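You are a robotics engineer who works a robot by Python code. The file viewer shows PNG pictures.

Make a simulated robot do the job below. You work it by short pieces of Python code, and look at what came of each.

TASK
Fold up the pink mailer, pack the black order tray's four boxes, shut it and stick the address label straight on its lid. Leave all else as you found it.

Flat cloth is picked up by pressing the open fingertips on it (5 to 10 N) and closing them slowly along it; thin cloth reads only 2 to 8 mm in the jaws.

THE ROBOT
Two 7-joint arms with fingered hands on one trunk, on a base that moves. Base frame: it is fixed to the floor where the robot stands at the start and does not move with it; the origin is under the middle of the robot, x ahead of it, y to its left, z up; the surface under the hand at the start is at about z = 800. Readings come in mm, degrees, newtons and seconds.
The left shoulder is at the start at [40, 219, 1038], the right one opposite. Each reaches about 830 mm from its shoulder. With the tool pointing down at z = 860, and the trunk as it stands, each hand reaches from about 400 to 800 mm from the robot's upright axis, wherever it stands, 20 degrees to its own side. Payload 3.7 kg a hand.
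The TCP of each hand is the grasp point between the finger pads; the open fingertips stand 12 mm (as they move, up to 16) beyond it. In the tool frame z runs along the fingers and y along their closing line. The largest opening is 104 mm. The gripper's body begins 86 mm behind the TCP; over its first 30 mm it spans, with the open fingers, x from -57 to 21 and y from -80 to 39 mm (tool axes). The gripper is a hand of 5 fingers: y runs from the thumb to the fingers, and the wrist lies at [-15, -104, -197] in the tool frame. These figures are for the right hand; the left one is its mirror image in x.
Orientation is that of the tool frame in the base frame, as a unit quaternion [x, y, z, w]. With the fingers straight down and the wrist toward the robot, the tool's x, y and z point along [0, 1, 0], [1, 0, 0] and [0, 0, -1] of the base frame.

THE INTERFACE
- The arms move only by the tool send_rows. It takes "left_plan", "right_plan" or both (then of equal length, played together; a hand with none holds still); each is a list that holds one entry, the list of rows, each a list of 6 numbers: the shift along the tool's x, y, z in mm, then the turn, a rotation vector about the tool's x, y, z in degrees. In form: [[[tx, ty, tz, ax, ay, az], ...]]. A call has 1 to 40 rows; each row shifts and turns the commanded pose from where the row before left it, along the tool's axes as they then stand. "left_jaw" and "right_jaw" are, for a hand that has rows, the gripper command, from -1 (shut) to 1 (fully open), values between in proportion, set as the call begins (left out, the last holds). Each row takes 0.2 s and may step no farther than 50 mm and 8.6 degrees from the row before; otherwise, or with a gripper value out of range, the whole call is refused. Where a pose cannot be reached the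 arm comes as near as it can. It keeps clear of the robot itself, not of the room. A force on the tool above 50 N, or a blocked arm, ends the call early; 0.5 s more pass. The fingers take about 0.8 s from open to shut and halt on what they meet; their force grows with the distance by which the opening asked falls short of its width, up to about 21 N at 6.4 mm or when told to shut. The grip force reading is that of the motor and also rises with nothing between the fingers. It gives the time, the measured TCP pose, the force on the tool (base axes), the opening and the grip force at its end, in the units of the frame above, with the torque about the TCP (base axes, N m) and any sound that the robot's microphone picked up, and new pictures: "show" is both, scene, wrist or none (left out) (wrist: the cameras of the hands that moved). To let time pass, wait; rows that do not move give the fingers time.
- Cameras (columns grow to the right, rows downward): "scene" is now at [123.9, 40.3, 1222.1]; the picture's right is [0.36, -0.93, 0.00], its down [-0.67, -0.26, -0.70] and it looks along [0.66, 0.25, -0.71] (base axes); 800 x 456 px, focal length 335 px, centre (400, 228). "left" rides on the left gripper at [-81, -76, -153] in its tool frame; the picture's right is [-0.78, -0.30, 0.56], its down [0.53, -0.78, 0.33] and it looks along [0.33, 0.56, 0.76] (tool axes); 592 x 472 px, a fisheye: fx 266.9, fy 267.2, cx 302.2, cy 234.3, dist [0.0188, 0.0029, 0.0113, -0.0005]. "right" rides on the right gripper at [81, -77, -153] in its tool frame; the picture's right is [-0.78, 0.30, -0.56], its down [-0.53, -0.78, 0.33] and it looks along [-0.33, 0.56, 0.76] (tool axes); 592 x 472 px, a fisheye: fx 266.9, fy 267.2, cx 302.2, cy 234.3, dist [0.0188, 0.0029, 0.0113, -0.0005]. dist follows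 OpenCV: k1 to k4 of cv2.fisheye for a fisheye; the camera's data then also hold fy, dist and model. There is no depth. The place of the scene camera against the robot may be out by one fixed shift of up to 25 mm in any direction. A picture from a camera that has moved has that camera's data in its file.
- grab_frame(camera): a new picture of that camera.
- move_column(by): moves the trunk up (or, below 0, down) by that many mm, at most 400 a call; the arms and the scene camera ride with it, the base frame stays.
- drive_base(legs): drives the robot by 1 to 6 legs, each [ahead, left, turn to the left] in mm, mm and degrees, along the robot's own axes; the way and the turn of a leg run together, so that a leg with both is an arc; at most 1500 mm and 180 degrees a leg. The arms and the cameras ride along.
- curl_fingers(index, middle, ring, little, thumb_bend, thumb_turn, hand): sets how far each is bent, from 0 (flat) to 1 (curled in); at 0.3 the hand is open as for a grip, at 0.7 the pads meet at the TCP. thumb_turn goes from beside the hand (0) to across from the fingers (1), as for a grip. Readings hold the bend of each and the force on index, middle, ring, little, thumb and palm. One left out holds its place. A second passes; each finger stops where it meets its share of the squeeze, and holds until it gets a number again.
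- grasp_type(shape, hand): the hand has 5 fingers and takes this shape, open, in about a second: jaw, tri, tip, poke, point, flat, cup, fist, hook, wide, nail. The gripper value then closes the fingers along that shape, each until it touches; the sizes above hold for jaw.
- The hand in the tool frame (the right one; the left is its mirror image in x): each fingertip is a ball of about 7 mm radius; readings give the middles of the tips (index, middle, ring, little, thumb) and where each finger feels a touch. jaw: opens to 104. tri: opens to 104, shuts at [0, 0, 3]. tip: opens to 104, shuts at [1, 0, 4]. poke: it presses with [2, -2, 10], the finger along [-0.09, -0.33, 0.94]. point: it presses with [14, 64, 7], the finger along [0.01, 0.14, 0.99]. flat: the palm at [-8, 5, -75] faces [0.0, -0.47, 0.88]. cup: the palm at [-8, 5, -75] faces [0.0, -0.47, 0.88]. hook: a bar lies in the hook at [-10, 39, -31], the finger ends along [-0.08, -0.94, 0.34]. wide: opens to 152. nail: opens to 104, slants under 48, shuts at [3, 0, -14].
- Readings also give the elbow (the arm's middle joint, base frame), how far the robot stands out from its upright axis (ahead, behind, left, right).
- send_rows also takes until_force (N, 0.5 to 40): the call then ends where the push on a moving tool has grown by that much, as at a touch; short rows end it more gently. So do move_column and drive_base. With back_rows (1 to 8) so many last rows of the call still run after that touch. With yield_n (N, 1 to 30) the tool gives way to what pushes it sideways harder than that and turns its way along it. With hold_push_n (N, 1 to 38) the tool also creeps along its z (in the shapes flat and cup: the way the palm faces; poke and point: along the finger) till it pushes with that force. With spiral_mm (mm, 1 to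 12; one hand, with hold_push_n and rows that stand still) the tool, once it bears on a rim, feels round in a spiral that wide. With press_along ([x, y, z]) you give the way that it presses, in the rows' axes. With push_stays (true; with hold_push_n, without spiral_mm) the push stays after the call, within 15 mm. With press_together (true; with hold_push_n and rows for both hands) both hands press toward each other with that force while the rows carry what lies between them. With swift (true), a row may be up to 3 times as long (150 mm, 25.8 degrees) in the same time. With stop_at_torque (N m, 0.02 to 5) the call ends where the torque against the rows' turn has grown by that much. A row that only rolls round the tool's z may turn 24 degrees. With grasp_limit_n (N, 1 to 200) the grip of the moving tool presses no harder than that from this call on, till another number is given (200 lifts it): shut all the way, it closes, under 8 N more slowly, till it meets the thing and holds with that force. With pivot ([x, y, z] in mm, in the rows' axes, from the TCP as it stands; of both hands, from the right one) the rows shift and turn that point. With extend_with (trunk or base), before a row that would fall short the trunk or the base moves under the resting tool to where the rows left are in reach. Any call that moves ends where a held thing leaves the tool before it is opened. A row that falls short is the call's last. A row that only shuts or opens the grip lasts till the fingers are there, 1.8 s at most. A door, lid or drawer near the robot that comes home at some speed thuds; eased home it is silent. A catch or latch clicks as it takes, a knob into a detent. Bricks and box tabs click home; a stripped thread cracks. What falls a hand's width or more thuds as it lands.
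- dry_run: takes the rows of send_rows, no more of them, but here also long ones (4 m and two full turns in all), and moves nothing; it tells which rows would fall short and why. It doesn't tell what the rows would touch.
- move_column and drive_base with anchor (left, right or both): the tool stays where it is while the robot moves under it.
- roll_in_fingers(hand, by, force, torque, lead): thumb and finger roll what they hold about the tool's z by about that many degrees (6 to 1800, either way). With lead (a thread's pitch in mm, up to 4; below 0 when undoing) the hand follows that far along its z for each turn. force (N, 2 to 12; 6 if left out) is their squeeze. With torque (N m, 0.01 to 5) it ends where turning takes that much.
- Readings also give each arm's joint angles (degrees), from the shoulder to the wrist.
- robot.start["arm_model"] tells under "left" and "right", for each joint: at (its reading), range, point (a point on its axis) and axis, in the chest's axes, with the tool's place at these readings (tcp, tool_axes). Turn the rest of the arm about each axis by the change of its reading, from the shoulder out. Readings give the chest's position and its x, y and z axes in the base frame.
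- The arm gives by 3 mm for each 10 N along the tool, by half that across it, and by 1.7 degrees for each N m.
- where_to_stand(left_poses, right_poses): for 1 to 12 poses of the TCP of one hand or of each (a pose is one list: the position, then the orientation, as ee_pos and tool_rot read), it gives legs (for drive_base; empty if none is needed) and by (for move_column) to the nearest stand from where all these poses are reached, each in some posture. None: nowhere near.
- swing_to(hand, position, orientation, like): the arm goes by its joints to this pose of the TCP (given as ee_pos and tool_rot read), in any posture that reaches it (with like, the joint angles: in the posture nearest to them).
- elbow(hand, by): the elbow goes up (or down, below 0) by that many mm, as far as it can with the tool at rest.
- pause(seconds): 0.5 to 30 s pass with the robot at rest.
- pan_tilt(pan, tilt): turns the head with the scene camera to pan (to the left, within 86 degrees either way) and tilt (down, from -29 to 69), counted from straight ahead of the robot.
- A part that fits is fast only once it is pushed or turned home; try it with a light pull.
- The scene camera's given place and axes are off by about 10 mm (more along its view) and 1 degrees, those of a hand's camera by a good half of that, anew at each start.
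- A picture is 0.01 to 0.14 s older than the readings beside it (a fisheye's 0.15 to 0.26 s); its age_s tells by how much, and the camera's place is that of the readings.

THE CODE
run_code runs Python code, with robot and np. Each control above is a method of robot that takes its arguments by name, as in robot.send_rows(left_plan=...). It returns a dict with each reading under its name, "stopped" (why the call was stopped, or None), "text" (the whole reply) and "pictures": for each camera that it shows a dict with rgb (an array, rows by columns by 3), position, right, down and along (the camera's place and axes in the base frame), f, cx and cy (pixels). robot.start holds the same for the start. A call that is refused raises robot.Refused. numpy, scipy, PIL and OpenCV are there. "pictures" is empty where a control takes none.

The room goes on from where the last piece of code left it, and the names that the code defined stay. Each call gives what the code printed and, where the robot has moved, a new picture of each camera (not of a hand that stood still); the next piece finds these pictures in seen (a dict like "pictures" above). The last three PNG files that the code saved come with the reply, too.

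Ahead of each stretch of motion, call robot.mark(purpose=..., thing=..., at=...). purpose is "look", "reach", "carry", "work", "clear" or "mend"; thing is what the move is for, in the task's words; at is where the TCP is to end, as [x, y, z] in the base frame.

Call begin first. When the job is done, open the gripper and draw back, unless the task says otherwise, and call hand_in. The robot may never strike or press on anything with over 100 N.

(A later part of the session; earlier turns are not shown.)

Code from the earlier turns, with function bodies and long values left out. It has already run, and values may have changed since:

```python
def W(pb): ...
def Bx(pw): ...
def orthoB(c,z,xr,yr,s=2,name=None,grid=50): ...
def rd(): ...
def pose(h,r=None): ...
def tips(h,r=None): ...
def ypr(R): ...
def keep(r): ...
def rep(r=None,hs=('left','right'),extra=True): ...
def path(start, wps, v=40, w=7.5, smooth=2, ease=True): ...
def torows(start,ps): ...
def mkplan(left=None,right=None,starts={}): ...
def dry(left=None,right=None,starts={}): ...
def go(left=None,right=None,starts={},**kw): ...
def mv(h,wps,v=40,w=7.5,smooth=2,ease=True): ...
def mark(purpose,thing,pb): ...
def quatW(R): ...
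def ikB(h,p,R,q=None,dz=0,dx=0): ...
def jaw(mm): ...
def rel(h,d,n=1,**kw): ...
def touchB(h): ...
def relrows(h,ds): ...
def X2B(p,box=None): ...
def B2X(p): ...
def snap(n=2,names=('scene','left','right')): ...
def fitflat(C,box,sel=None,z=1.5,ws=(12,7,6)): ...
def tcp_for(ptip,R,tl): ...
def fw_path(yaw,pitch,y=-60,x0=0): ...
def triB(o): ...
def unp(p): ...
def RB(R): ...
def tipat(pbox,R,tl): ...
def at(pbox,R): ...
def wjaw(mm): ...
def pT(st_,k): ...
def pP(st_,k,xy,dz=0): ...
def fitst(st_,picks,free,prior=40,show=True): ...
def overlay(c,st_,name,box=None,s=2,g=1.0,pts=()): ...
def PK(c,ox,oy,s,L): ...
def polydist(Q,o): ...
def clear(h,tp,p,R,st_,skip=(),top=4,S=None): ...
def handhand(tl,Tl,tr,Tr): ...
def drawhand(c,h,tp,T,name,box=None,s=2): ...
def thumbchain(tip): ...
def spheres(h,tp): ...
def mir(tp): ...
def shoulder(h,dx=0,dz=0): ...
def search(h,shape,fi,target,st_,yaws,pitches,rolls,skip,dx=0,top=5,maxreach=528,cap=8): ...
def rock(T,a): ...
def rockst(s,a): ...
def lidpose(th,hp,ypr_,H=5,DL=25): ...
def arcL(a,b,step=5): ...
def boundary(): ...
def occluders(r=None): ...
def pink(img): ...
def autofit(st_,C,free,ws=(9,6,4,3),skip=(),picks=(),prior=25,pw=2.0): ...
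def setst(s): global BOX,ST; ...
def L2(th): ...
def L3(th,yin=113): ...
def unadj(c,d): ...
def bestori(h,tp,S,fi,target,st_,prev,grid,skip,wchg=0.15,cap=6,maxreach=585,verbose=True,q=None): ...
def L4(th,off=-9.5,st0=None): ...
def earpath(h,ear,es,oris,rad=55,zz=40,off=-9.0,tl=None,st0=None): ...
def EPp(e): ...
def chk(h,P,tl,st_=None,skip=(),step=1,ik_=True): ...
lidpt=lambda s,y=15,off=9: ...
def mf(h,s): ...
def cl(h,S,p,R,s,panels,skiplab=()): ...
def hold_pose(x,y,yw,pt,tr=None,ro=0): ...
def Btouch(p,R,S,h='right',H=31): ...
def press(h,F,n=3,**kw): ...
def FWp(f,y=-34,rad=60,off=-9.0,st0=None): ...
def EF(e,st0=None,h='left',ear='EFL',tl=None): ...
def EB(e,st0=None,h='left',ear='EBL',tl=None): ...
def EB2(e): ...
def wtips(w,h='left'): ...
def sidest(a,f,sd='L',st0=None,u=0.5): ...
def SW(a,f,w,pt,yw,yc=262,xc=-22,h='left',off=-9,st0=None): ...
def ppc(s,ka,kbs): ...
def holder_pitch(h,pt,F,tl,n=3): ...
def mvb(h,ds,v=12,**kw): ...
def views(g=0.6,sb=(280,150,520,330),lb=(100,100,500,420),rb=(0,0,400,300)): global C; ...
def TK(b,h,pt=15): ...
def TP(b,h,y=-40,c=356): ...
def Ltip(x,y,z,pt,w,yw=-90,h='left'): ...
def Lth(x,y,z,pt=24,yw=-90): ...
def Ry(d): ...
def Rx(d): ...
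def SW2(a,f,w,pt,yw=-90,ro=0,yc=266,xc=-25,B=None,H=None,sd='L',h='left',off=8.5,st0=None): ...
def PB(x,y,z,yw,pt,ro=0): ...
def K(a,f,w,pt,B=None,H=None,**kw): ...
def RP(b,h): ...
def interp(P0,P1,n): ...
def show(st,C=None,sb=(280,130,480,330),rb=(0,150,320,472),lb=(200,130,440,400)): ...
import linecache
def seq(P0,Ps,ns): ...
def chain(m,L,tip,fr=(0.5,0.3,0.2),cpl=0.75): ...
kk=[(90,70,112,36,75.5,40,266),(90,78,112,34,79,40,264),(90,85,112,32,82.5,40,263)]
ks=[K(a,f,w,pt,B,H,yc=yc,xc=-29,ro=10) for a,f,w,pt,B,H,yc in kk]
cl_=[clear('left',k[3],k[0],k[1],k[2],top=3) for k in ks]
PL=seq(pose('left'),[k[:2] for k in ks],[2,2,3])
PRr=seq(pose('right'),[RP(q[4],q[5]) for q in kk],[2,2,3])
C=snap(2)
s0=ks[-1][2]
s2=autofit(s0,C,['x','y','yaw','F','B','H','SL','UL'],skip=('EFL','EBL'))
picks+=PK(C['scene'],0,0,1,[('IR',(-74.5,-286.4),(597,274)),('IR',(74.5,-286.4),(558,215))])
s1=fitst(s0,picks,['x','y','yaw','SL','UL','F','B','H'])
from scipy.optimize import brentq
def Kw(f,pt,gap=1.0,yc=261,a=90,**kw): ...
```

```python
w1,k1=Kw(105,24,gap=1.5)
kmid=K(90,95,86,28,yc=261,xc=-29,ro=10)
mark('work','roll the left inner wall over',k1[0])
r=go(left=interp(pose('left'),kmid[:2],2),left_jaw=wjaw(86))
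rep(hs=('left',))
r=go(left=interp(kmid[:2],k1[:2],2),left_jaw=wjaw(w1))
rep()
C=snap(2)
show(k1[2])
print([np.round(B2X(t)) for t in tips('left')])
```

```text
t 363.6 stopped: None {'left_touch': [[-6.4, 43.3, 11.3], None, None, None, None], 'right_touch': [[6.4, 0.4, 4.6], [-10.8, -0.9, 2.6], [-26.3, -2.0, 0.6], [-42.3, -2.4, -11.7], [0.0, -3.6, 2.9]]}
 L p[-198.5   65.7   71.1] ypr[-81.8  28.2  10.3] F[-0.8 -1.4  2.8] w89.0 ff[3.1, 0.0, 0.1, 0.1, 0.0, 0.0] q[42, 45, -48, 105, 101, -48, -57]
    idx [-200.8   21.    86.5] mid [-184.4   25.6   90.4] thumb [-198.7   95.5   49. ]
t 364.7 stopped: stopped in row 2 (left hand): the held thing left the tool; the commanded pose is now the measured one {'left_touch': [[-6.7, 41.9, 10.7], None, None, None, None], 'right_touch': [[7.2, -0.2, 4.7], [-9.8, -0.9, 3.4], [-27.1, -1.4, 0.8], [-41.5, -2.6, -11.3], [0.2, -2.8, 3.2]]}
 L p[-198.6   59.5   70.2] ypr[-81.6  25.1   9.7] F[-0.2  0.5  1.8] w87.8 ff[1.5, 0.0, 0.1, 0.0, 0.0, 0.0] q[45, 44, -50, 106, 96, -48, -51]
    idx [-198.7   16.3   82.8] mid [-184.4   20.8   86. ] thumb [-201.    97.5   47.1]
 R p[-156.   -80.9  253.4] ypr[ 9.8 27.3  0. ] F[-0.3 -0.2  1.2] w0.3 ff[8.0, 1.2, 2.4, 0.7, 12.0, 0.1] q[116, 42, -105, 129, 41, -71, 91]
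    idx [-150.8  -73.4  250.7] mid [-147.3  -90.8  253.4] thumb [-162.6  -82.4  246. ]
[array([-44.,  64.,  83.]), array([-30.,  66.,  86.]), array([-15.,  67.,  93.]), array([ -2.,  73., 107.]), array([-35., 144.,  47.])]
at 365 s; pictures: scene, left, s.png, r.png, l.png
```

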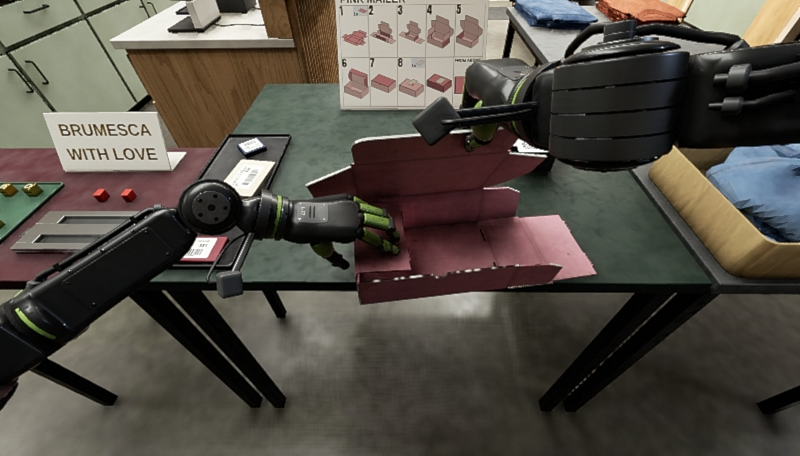

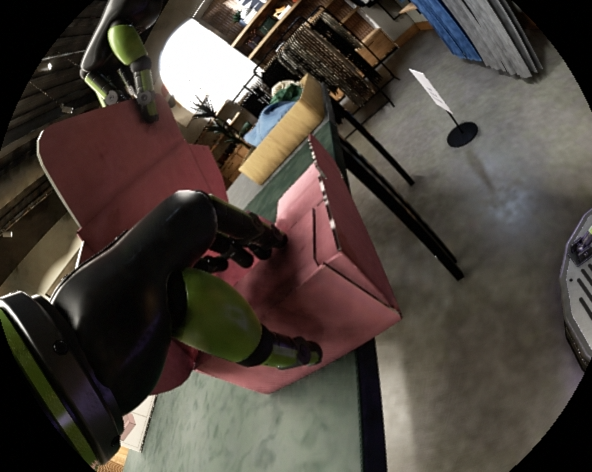

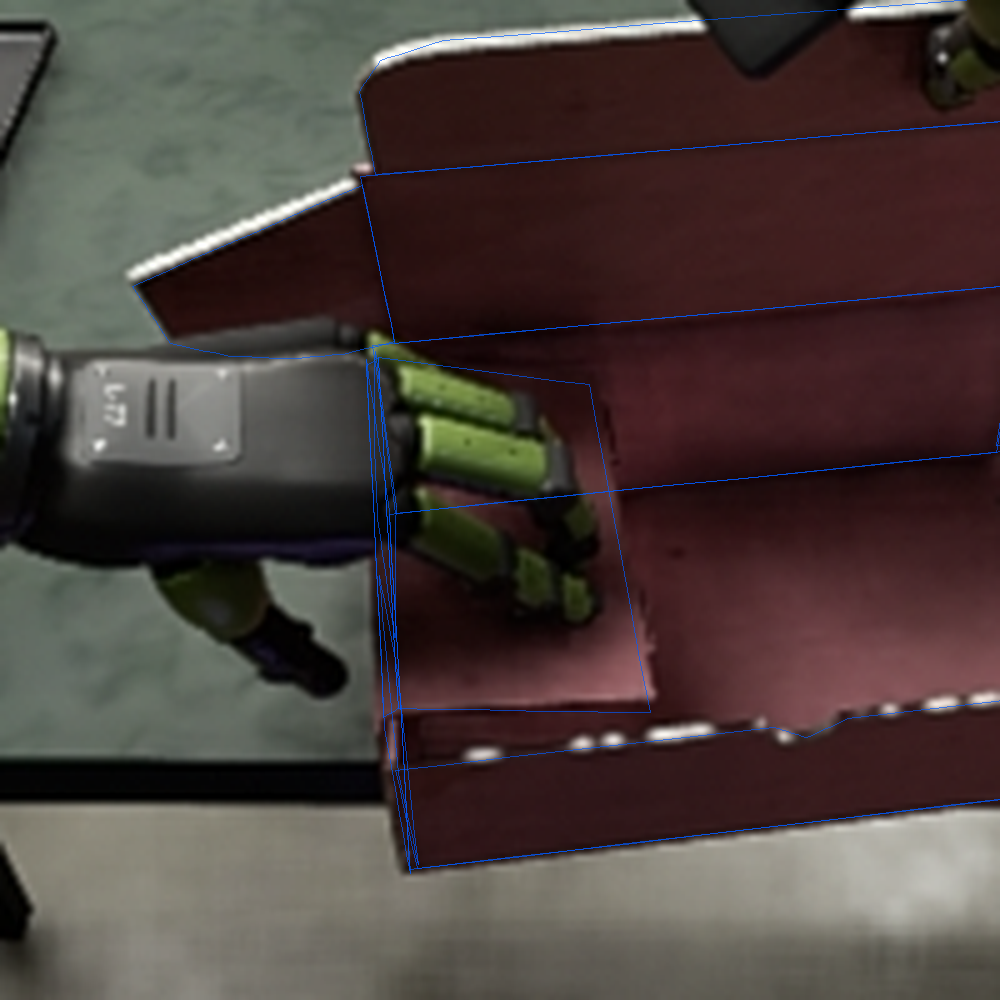

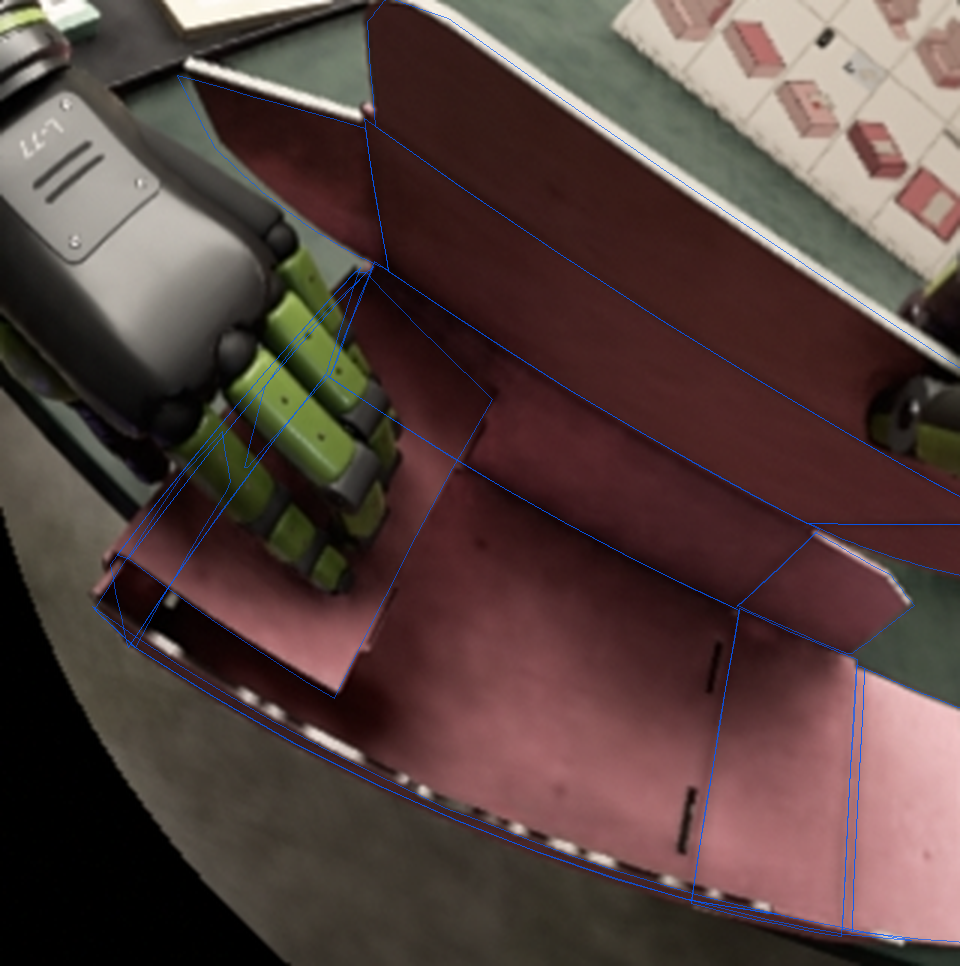

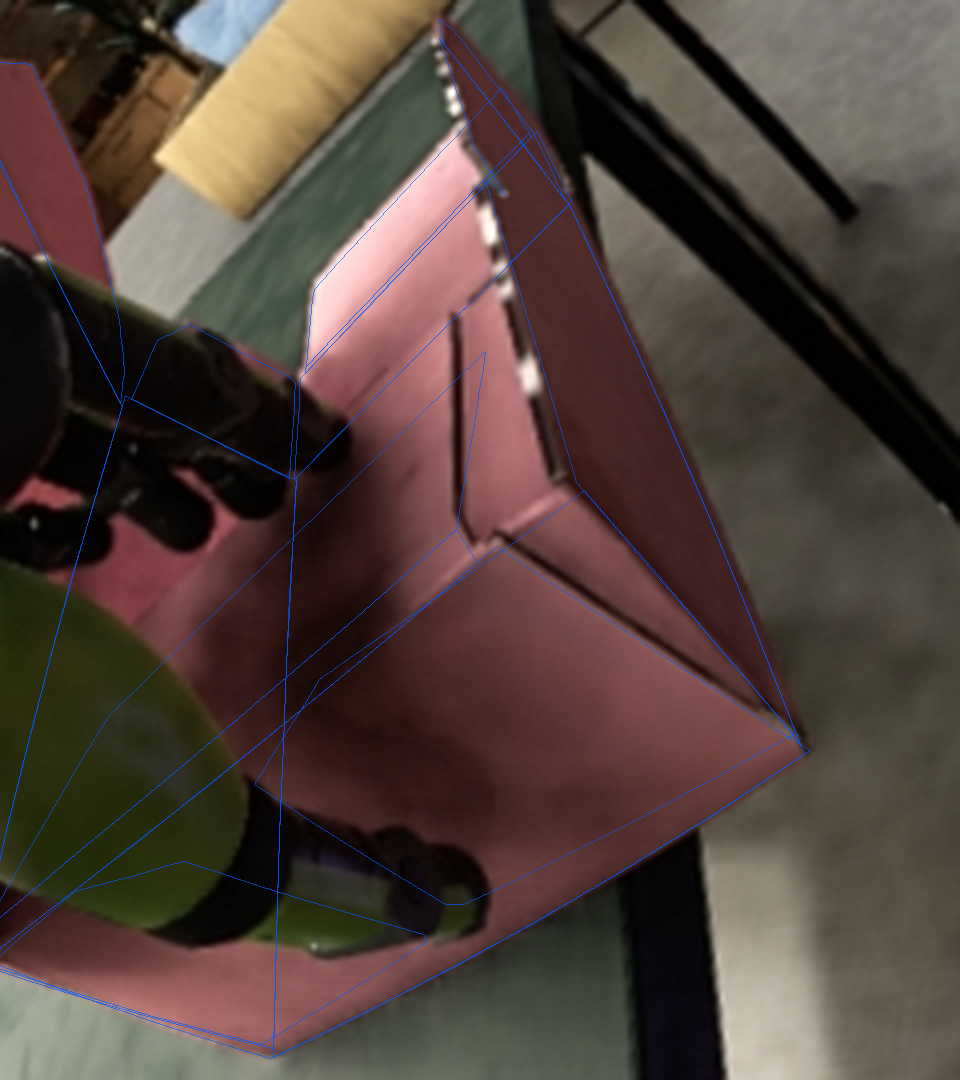

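```python
r=rd()
for k,v in r.items():
    if k.startswith('left') or 'finger' in k: print(k,v)
print(r['text'][:1800])
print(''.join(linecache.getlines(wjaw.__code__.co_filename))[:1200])
```

```text
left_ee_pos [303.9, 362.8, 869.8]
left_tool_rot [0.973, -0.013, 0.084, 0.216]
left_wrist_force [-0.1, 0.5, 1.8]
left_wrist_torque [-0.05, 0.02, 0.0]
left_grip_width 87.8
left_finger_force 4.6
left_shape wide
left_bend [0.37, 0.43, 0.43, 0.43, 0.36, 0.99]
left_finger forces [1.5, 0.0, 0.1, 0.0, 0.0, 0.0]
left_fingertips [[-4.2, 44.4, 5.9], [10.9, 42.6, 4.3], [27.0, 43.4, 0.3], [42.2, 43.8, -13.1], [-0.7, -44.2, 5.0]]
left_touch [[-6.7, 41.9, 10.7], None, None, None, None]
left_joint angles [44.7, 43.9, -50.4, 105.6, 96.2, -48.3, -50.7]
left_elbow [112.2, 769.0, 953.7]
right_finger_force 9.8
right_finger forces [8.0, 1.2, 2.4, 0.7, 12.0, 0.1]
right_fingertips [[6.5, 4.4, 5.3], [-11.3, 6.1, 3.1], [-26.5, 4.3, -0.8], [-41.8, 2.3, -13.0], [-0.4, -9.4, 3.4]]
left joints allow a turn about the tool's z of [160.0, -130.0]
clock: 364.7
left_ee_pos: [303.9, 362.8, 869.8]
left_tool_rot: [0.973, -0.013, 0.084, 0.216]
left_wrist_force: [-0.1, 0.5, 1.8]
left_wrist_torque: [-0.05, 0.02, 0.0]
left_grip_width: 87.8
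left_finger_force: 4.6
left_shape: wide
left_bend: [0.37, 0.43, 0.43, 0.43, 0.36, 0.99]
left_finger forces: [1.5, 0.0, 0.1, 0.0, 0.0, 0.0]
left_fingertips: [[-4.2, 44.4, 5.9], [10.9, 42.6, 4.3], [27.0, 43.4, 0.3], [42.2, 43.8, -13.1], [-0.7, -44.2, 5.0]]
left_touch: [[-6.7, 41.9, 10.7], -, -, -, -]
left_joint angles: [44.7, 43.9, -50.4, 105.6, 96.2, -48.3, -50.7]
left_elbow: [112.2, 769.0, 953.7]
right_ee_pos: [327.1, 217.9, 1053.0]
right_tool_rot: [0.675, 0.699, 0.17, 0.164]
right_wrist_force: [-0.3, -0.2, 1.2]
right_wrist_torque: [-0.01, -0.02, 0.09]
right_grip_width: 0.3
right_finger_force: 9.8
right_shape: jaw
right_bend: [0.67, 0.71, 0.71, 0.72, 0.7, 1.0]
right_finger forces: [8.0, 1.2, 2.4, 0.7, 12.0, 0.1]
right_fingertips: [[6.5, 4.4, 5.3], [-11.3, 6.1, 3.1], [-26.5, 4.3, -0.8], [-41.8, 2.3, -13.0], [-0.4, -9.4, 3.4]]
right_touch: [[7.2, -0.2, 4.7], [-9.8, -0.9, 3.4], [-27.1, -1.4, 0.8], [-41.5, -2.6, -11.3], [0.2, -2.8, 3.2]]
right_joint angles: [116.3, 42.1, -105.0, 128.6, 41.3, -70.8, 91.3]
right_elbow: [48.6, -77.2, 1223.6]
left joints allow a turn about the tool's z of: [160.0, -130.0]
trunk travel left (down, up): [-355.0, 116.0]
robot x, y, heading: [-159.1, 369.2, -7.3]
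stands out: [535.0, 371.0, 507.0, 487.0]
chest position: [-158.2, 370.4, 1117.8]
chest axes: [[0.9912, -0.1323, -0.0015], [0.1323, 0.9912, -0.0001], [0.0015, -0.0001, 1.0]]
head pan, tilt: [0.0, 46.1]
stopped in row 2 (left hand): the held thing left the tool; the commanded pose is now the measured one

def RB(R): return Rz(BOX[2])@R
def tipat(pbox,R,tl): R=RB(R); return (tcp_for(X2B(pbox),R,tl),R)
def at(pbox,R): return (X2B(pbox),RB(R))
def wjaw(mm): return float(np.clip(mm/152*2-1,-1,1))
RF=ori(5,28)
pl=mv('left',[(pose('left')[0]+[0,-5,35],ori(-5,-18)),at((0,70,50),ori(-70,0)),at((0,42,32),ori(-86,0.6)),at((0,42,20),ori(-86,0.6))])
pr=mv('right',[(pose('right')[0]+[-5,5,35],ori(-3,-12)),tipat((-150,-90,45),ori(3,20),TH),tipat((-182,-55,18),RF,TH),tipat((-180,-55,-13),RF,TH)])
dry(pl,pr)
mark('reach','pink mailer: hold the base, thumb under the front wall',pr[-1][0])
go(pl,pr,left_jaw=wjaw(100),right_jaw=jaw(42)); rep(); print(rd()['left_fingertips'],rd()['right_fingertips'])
at 365 s; pictures: none, as the robot has not moved
```

```python
w2,k2=Kw(128,15,gap=0.5)
print(w2,np.round(B2X(k2[0])))
mark('work','roll the left inner wall over',k2[0])
r=go(left=interp(pose('left'),k2[:2],3),left_jaw=wjaw(w2))
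rep()
C=snap(2)
show(k2[2])
print([np.round(B2X(t)) for t in tips('left')], rd()['left_fingertips'], rd()['left_bend'])
```

```text
48.87141307703273 [-39. 103.  55.]
t 366.0 stopped: None {'left_touch': [[-6.1, 41.0, 9.2], None, None, None, None], 'right_touch': [[6.0, 0.0, 4.9], [-10.8, -1.0, 3.0], [-26.5, -1.0, 1.3], [-40.8, -3.2, -12.3], [0.0, -2.9, 2.9]]}
 L p[-197.1   55.5   54.8] ypr[-81.8  14.8  10.2] F[-0.2  1.7  2.5] w87.8 ff[2.3, 0.0, 0.1, 0.1, 0.1, 0.0] q[50, 42, -56, 106, 84, -53, -39]
    idx [-198.7   10.    59. ] mid [-181.6   15.    63.3] thumb [-200.8   96.8   38.8]
 R p[-156.1  -80.8  253.7] ypr[ 9.8 27.3  0. ] F[-0.4 -0.8  1.1] w0.3 ff[7.4, 1.3, 2.5, 0.5, 11.5, 0.0] q[116, 42, -105, 129, 41, -71, 91]
    idx [-150.9  -73.3  251. ] mid [-147.4  -90.8  253.7] thumb [-162.7  -82.3  246.3]
[array([-45.,  57.,  59.]), array([-28.,  60.,  63.]), array([-13.,  60.,  70.]), array([ 0., 63., 86.]), array([-35., 144.,  39.])] [[-7.2, 44.8, 6.0], [10.9, 42.6, 4.3], [27.0, 43.4, 0.3], [42.2, 43.8, -13.1], [-0.7, -44.2, 5.0]] [0.37, 0.42, 0.43, 0.43, 0.36, 0.99]
at 366 s; pictures: scene, left, s.png, r.png, l.png
```

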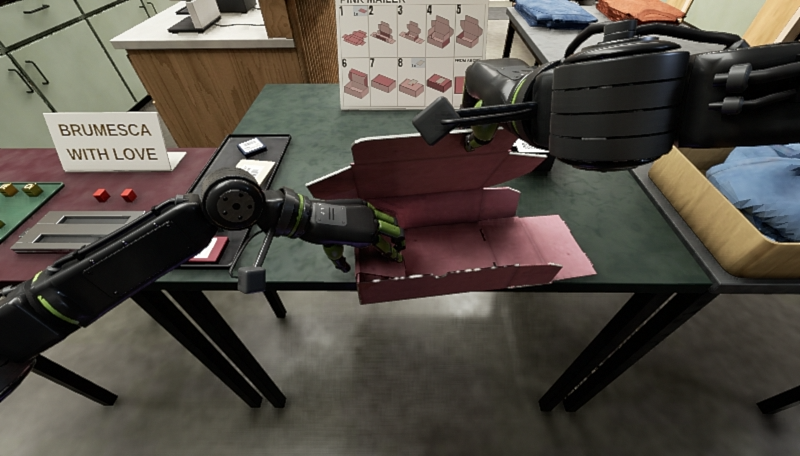

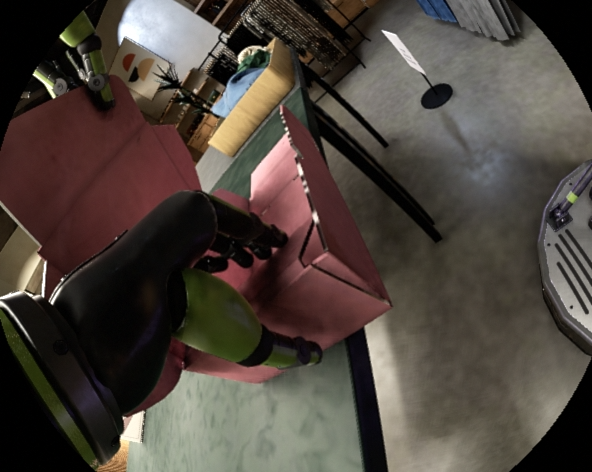

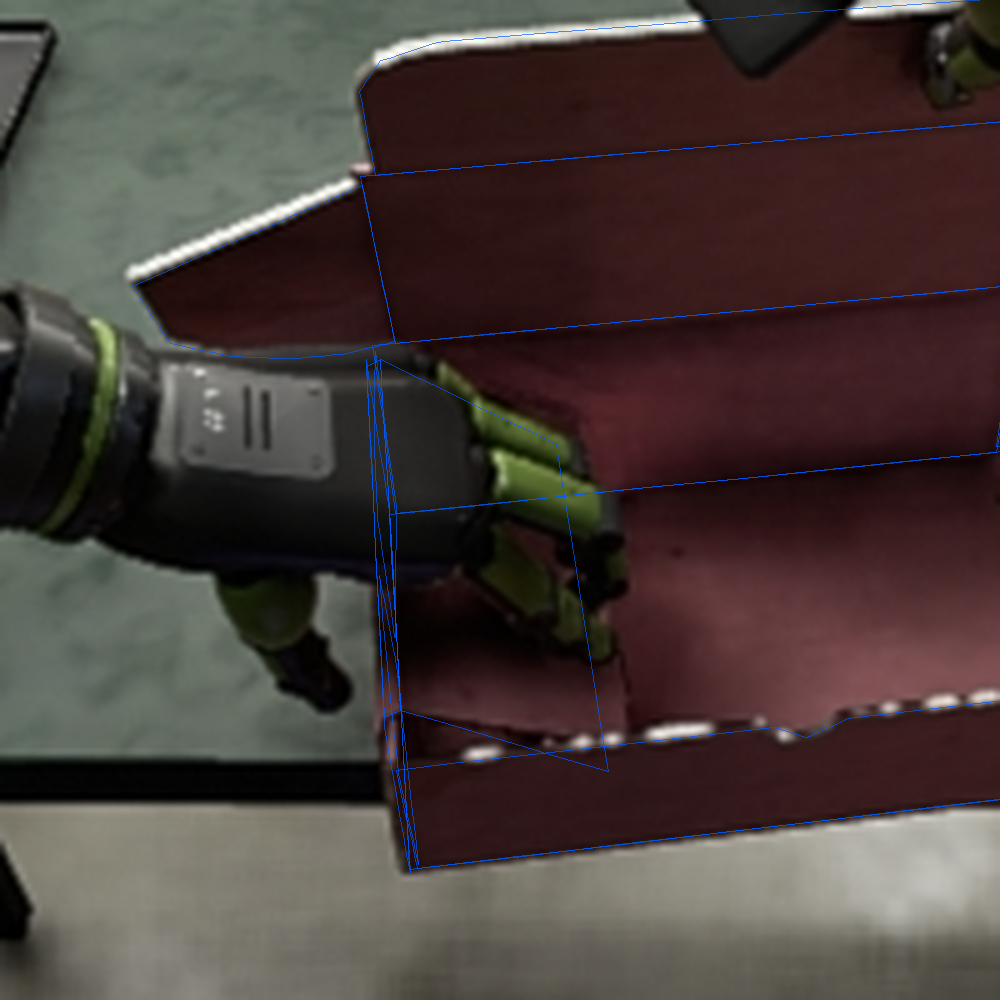

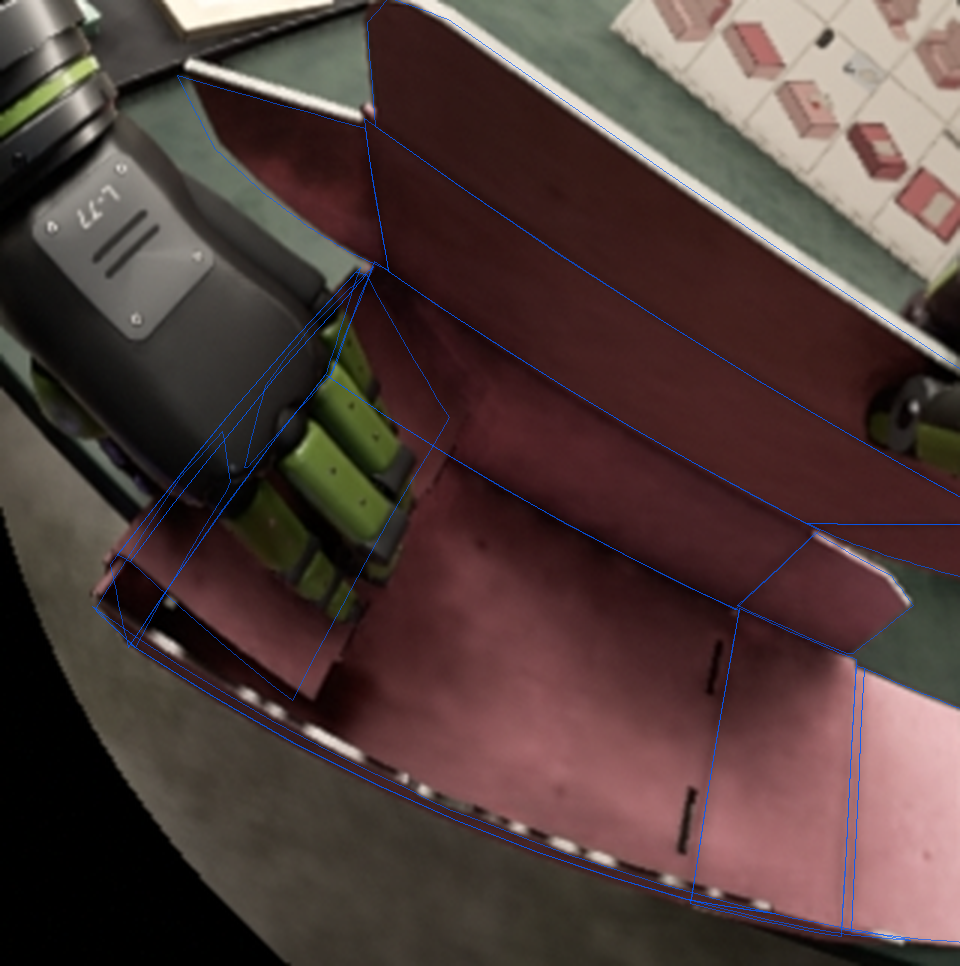

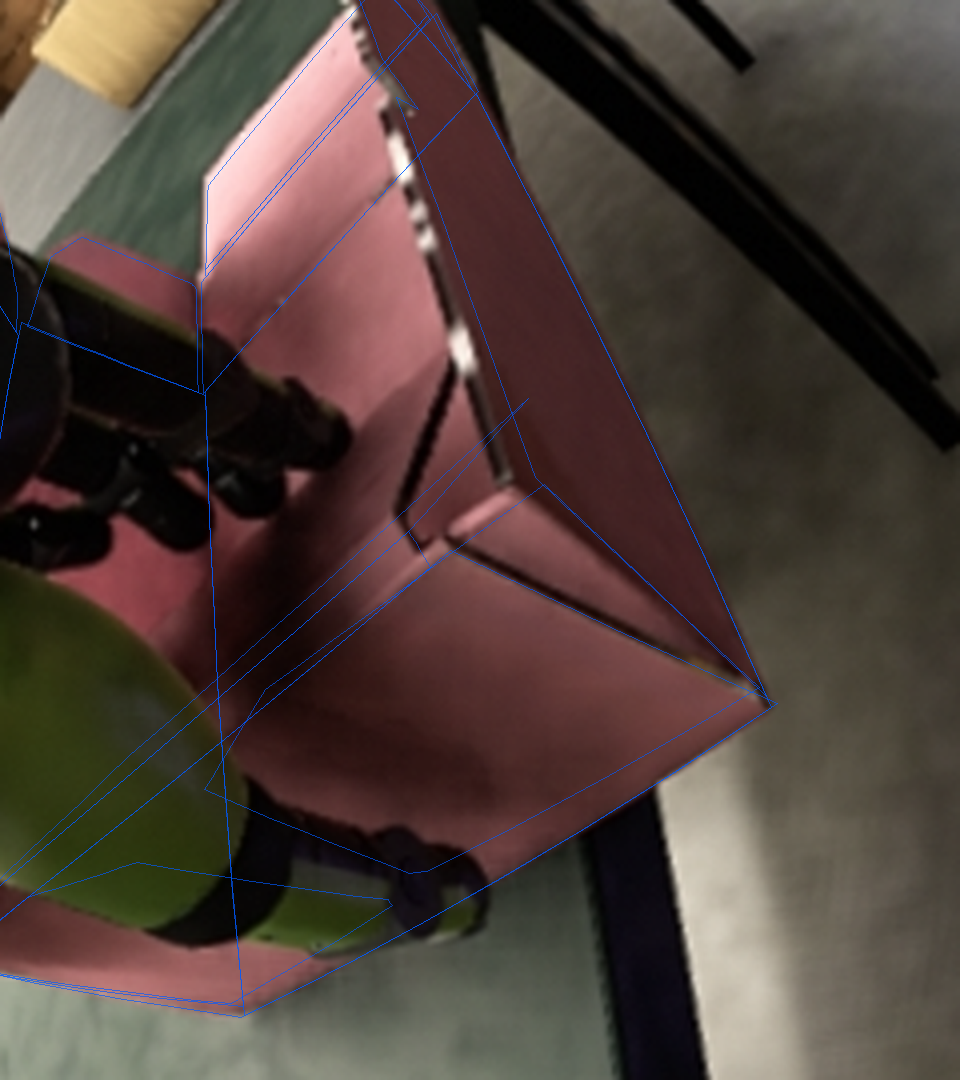

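```python
w3,k3=Kw(138,11,gap=0.5)
print(w3,np.round(B2X(k3[0])))
mark('work','roll the left inner wall over',k3[0])
r=go(left=interp(pose('left'),k3[:2],2),left_jaw=wjaw(w3),grasp_limit_n=200)
rep()
C=snap(2)
show(k3[2])
print([np.round(B2X(t)) for t in tips('left')], rd()['left_fingertips'], rd()['left_bend'], rd()['left_finger_force'])
```

```text
42.99246000653831 [-40. 105.  50.]
t 367.1 stopped: None {'left_touch': [[-5.5, 40.3, 9.8], None, None, None, None], 'right_touch': [[6.3, 0.3, 5.3], [-10.8, -1.0, 2.7], [-27.0, -0.9, 0.9], None, [0.0, -2.6, 2.7]]}
 L p[-199.9   59.7   51.2] ypr[-81.4  11.   10.3] F[1.6 0.4 2.6] w87.8 ff[2.4, 0.1, 0.0, 0.1, 0.0, 0.0] q[52, 41, -58, 108, 80, -55, -34]
    idx [-198.9   13.4   52.4] mid [-183.6   19.    57. ] thumb [-204.5  101.9   37.9]
 R p[-156.2  -80.9  253.7] ypr[ 9.7 27.3  0.1] F[-0.   0.1  1.9] w0.3 ff[7.6, 1.3, 2.7, 0.0, 11.4, 0.0] q[116, 42, -105, 129, 41, -71, 91]
    idx [-151.   -73.4  251. ] mid [-147.5  -90.9  253.7] thumb [-162.8  -82.4  246.3]
[array([-45.,  61.,  52.]), array([-29.,  64.,  57.]), array([-14.,  64.,  64.]), array([-1., 67., 80.]), array([-38., 149.,  38.])] [[-5.6, 45.5, 6.6], [10.9, 42.6, 4.3], [27.0, 43.4, 0.3], [42.2, 43.8, -13.1], [-0.7, -44.2, 5.0]] [0.37, 0.42, 0.43, 0.43, 0.36, 0.99] 4.9
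at 367 s; pictures: scene, left, s.png, r.png, l.png
```

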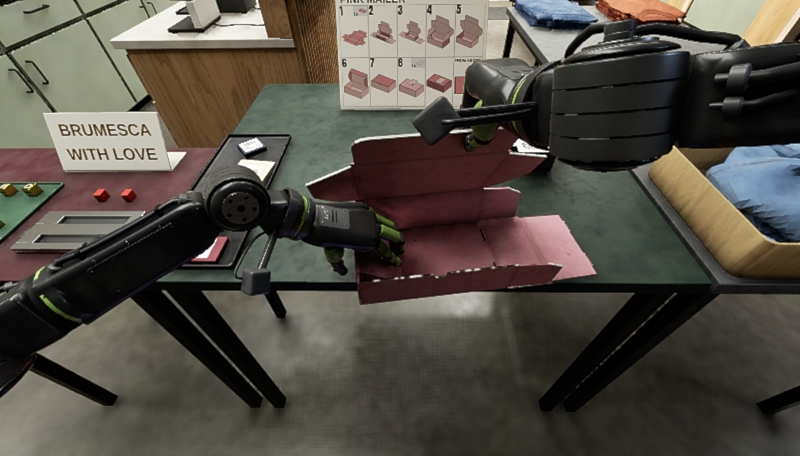

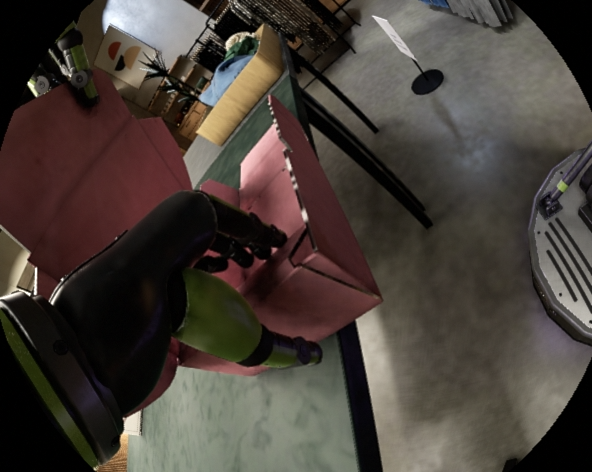

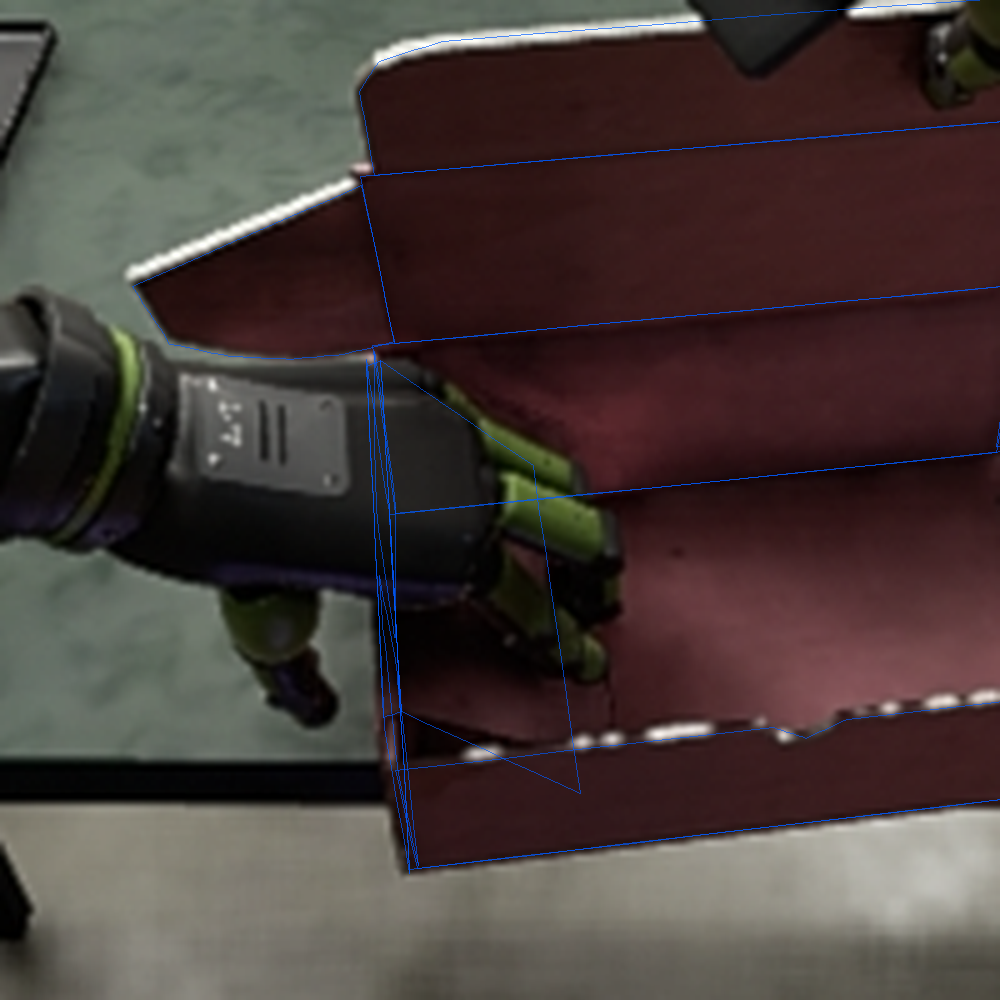

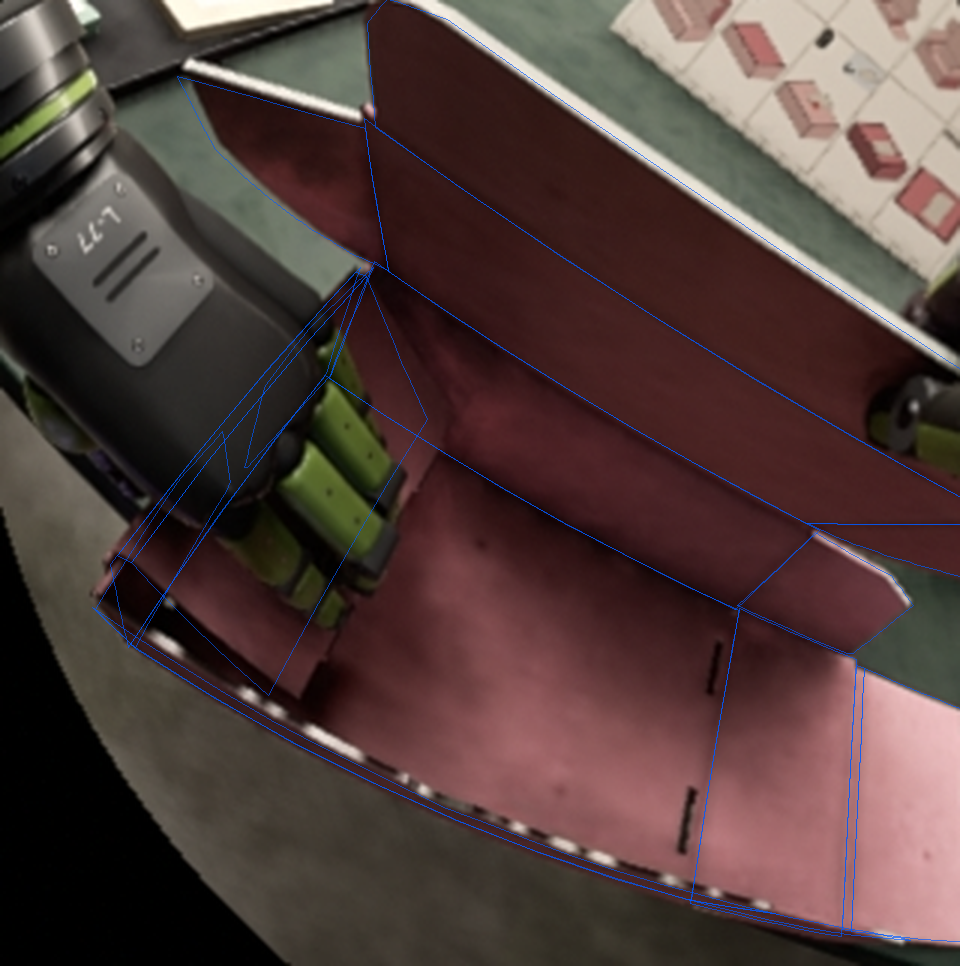

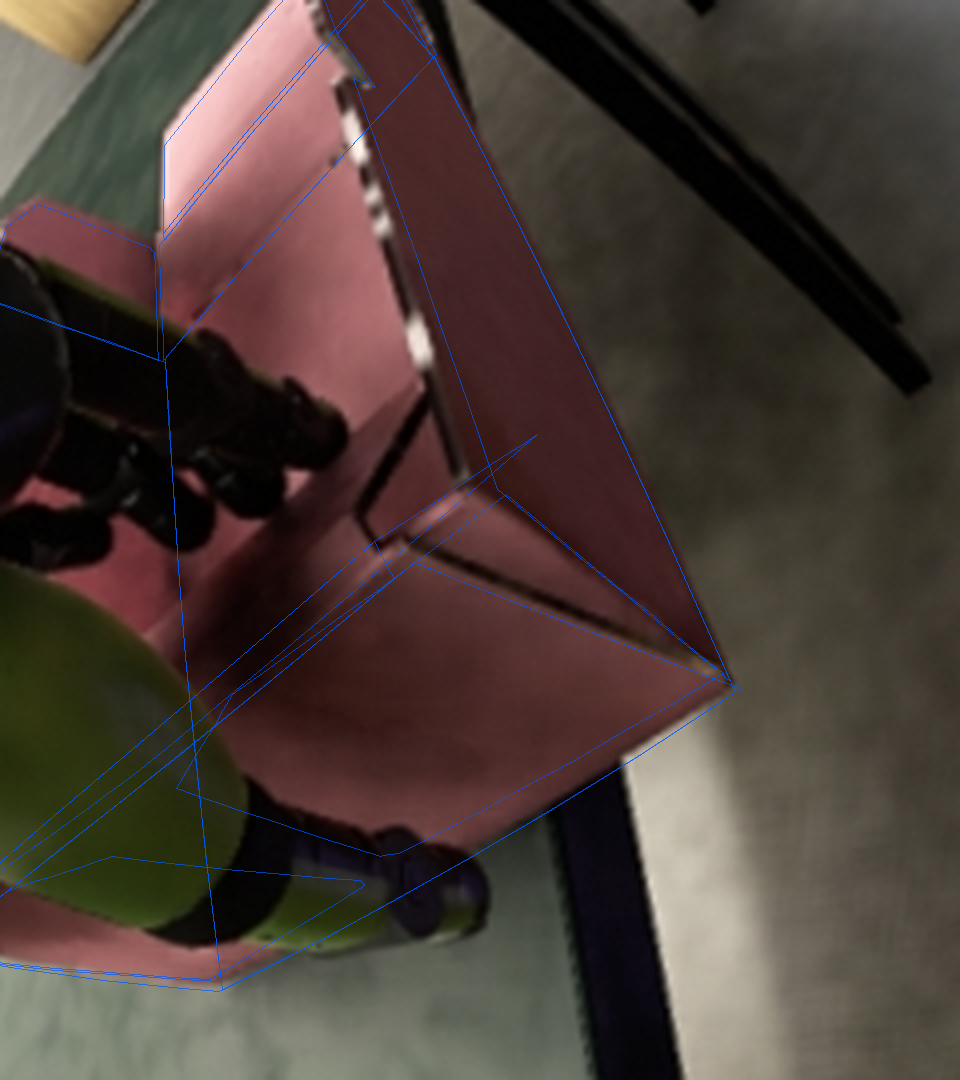

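```python
mark('work','roll the left inner wall over',pose('left')[0])
r=keep(robot.curl_fingers(hand='left',index=0.56,middle=0.56,ring=0.56,little=0.36,thumb_bend=0.5))
rep(hs=('left',))
C=snap(2)
show(K(90,145,40,11)[2])
print([np.round(B2X(t)) for t in tips('left')], rd()['left_fingertips'], rd()['left_bend'], rd()['left_finger_force'])
```

```text
t 368.4 stopped: None {'left_mean force': [0.51, -1.72, 1.4], 'left_touch': [None, [7.8, 26.2, 10.8], None, None, None], 'right_mean force': [-0.5, 0.8, 1.49], 'right_touch': [[5.9, 0.3, 5.0], [-11.4, -1.0, 3.1], [-27.5, -1.1, 0.8], None, [1.6, -2.8, 2.6]]}
 L p[-199.8   59.4   50.8] ypr[-81.5  11.1  10.2] F[ 1.3 -1.8  0.9] w65.2 ff[0.1, 2.5, 0.0, 0.0, 0.0, 0.0] q[52, 41, -58, 108, 80, -56, -34]
    idx [-200.2   13.4   51.4] mid [-185.8   33.1   54.6] thumb [-204.2   92.    41.6]
[array([-46.,  61.,  51.]), array([-29.,  79.,  55.]), array([-14.,  81.,  60.]), array([-3., 63., 82.]), array([-39., 139.,  42.])] [[-6.9, 44.9, 6.9], [10.5, 27.9, 3.4], [26.7, 26.1, 0.6], [41.6, 47.8, -15.3], [-1.2, -34.1, 2.6]] [0.38, 0.54, 0.56, 0.39, 0.48, 0.99] 1.5
at 368 s; pictures: scene, left, s.png, r.png, l.png
```

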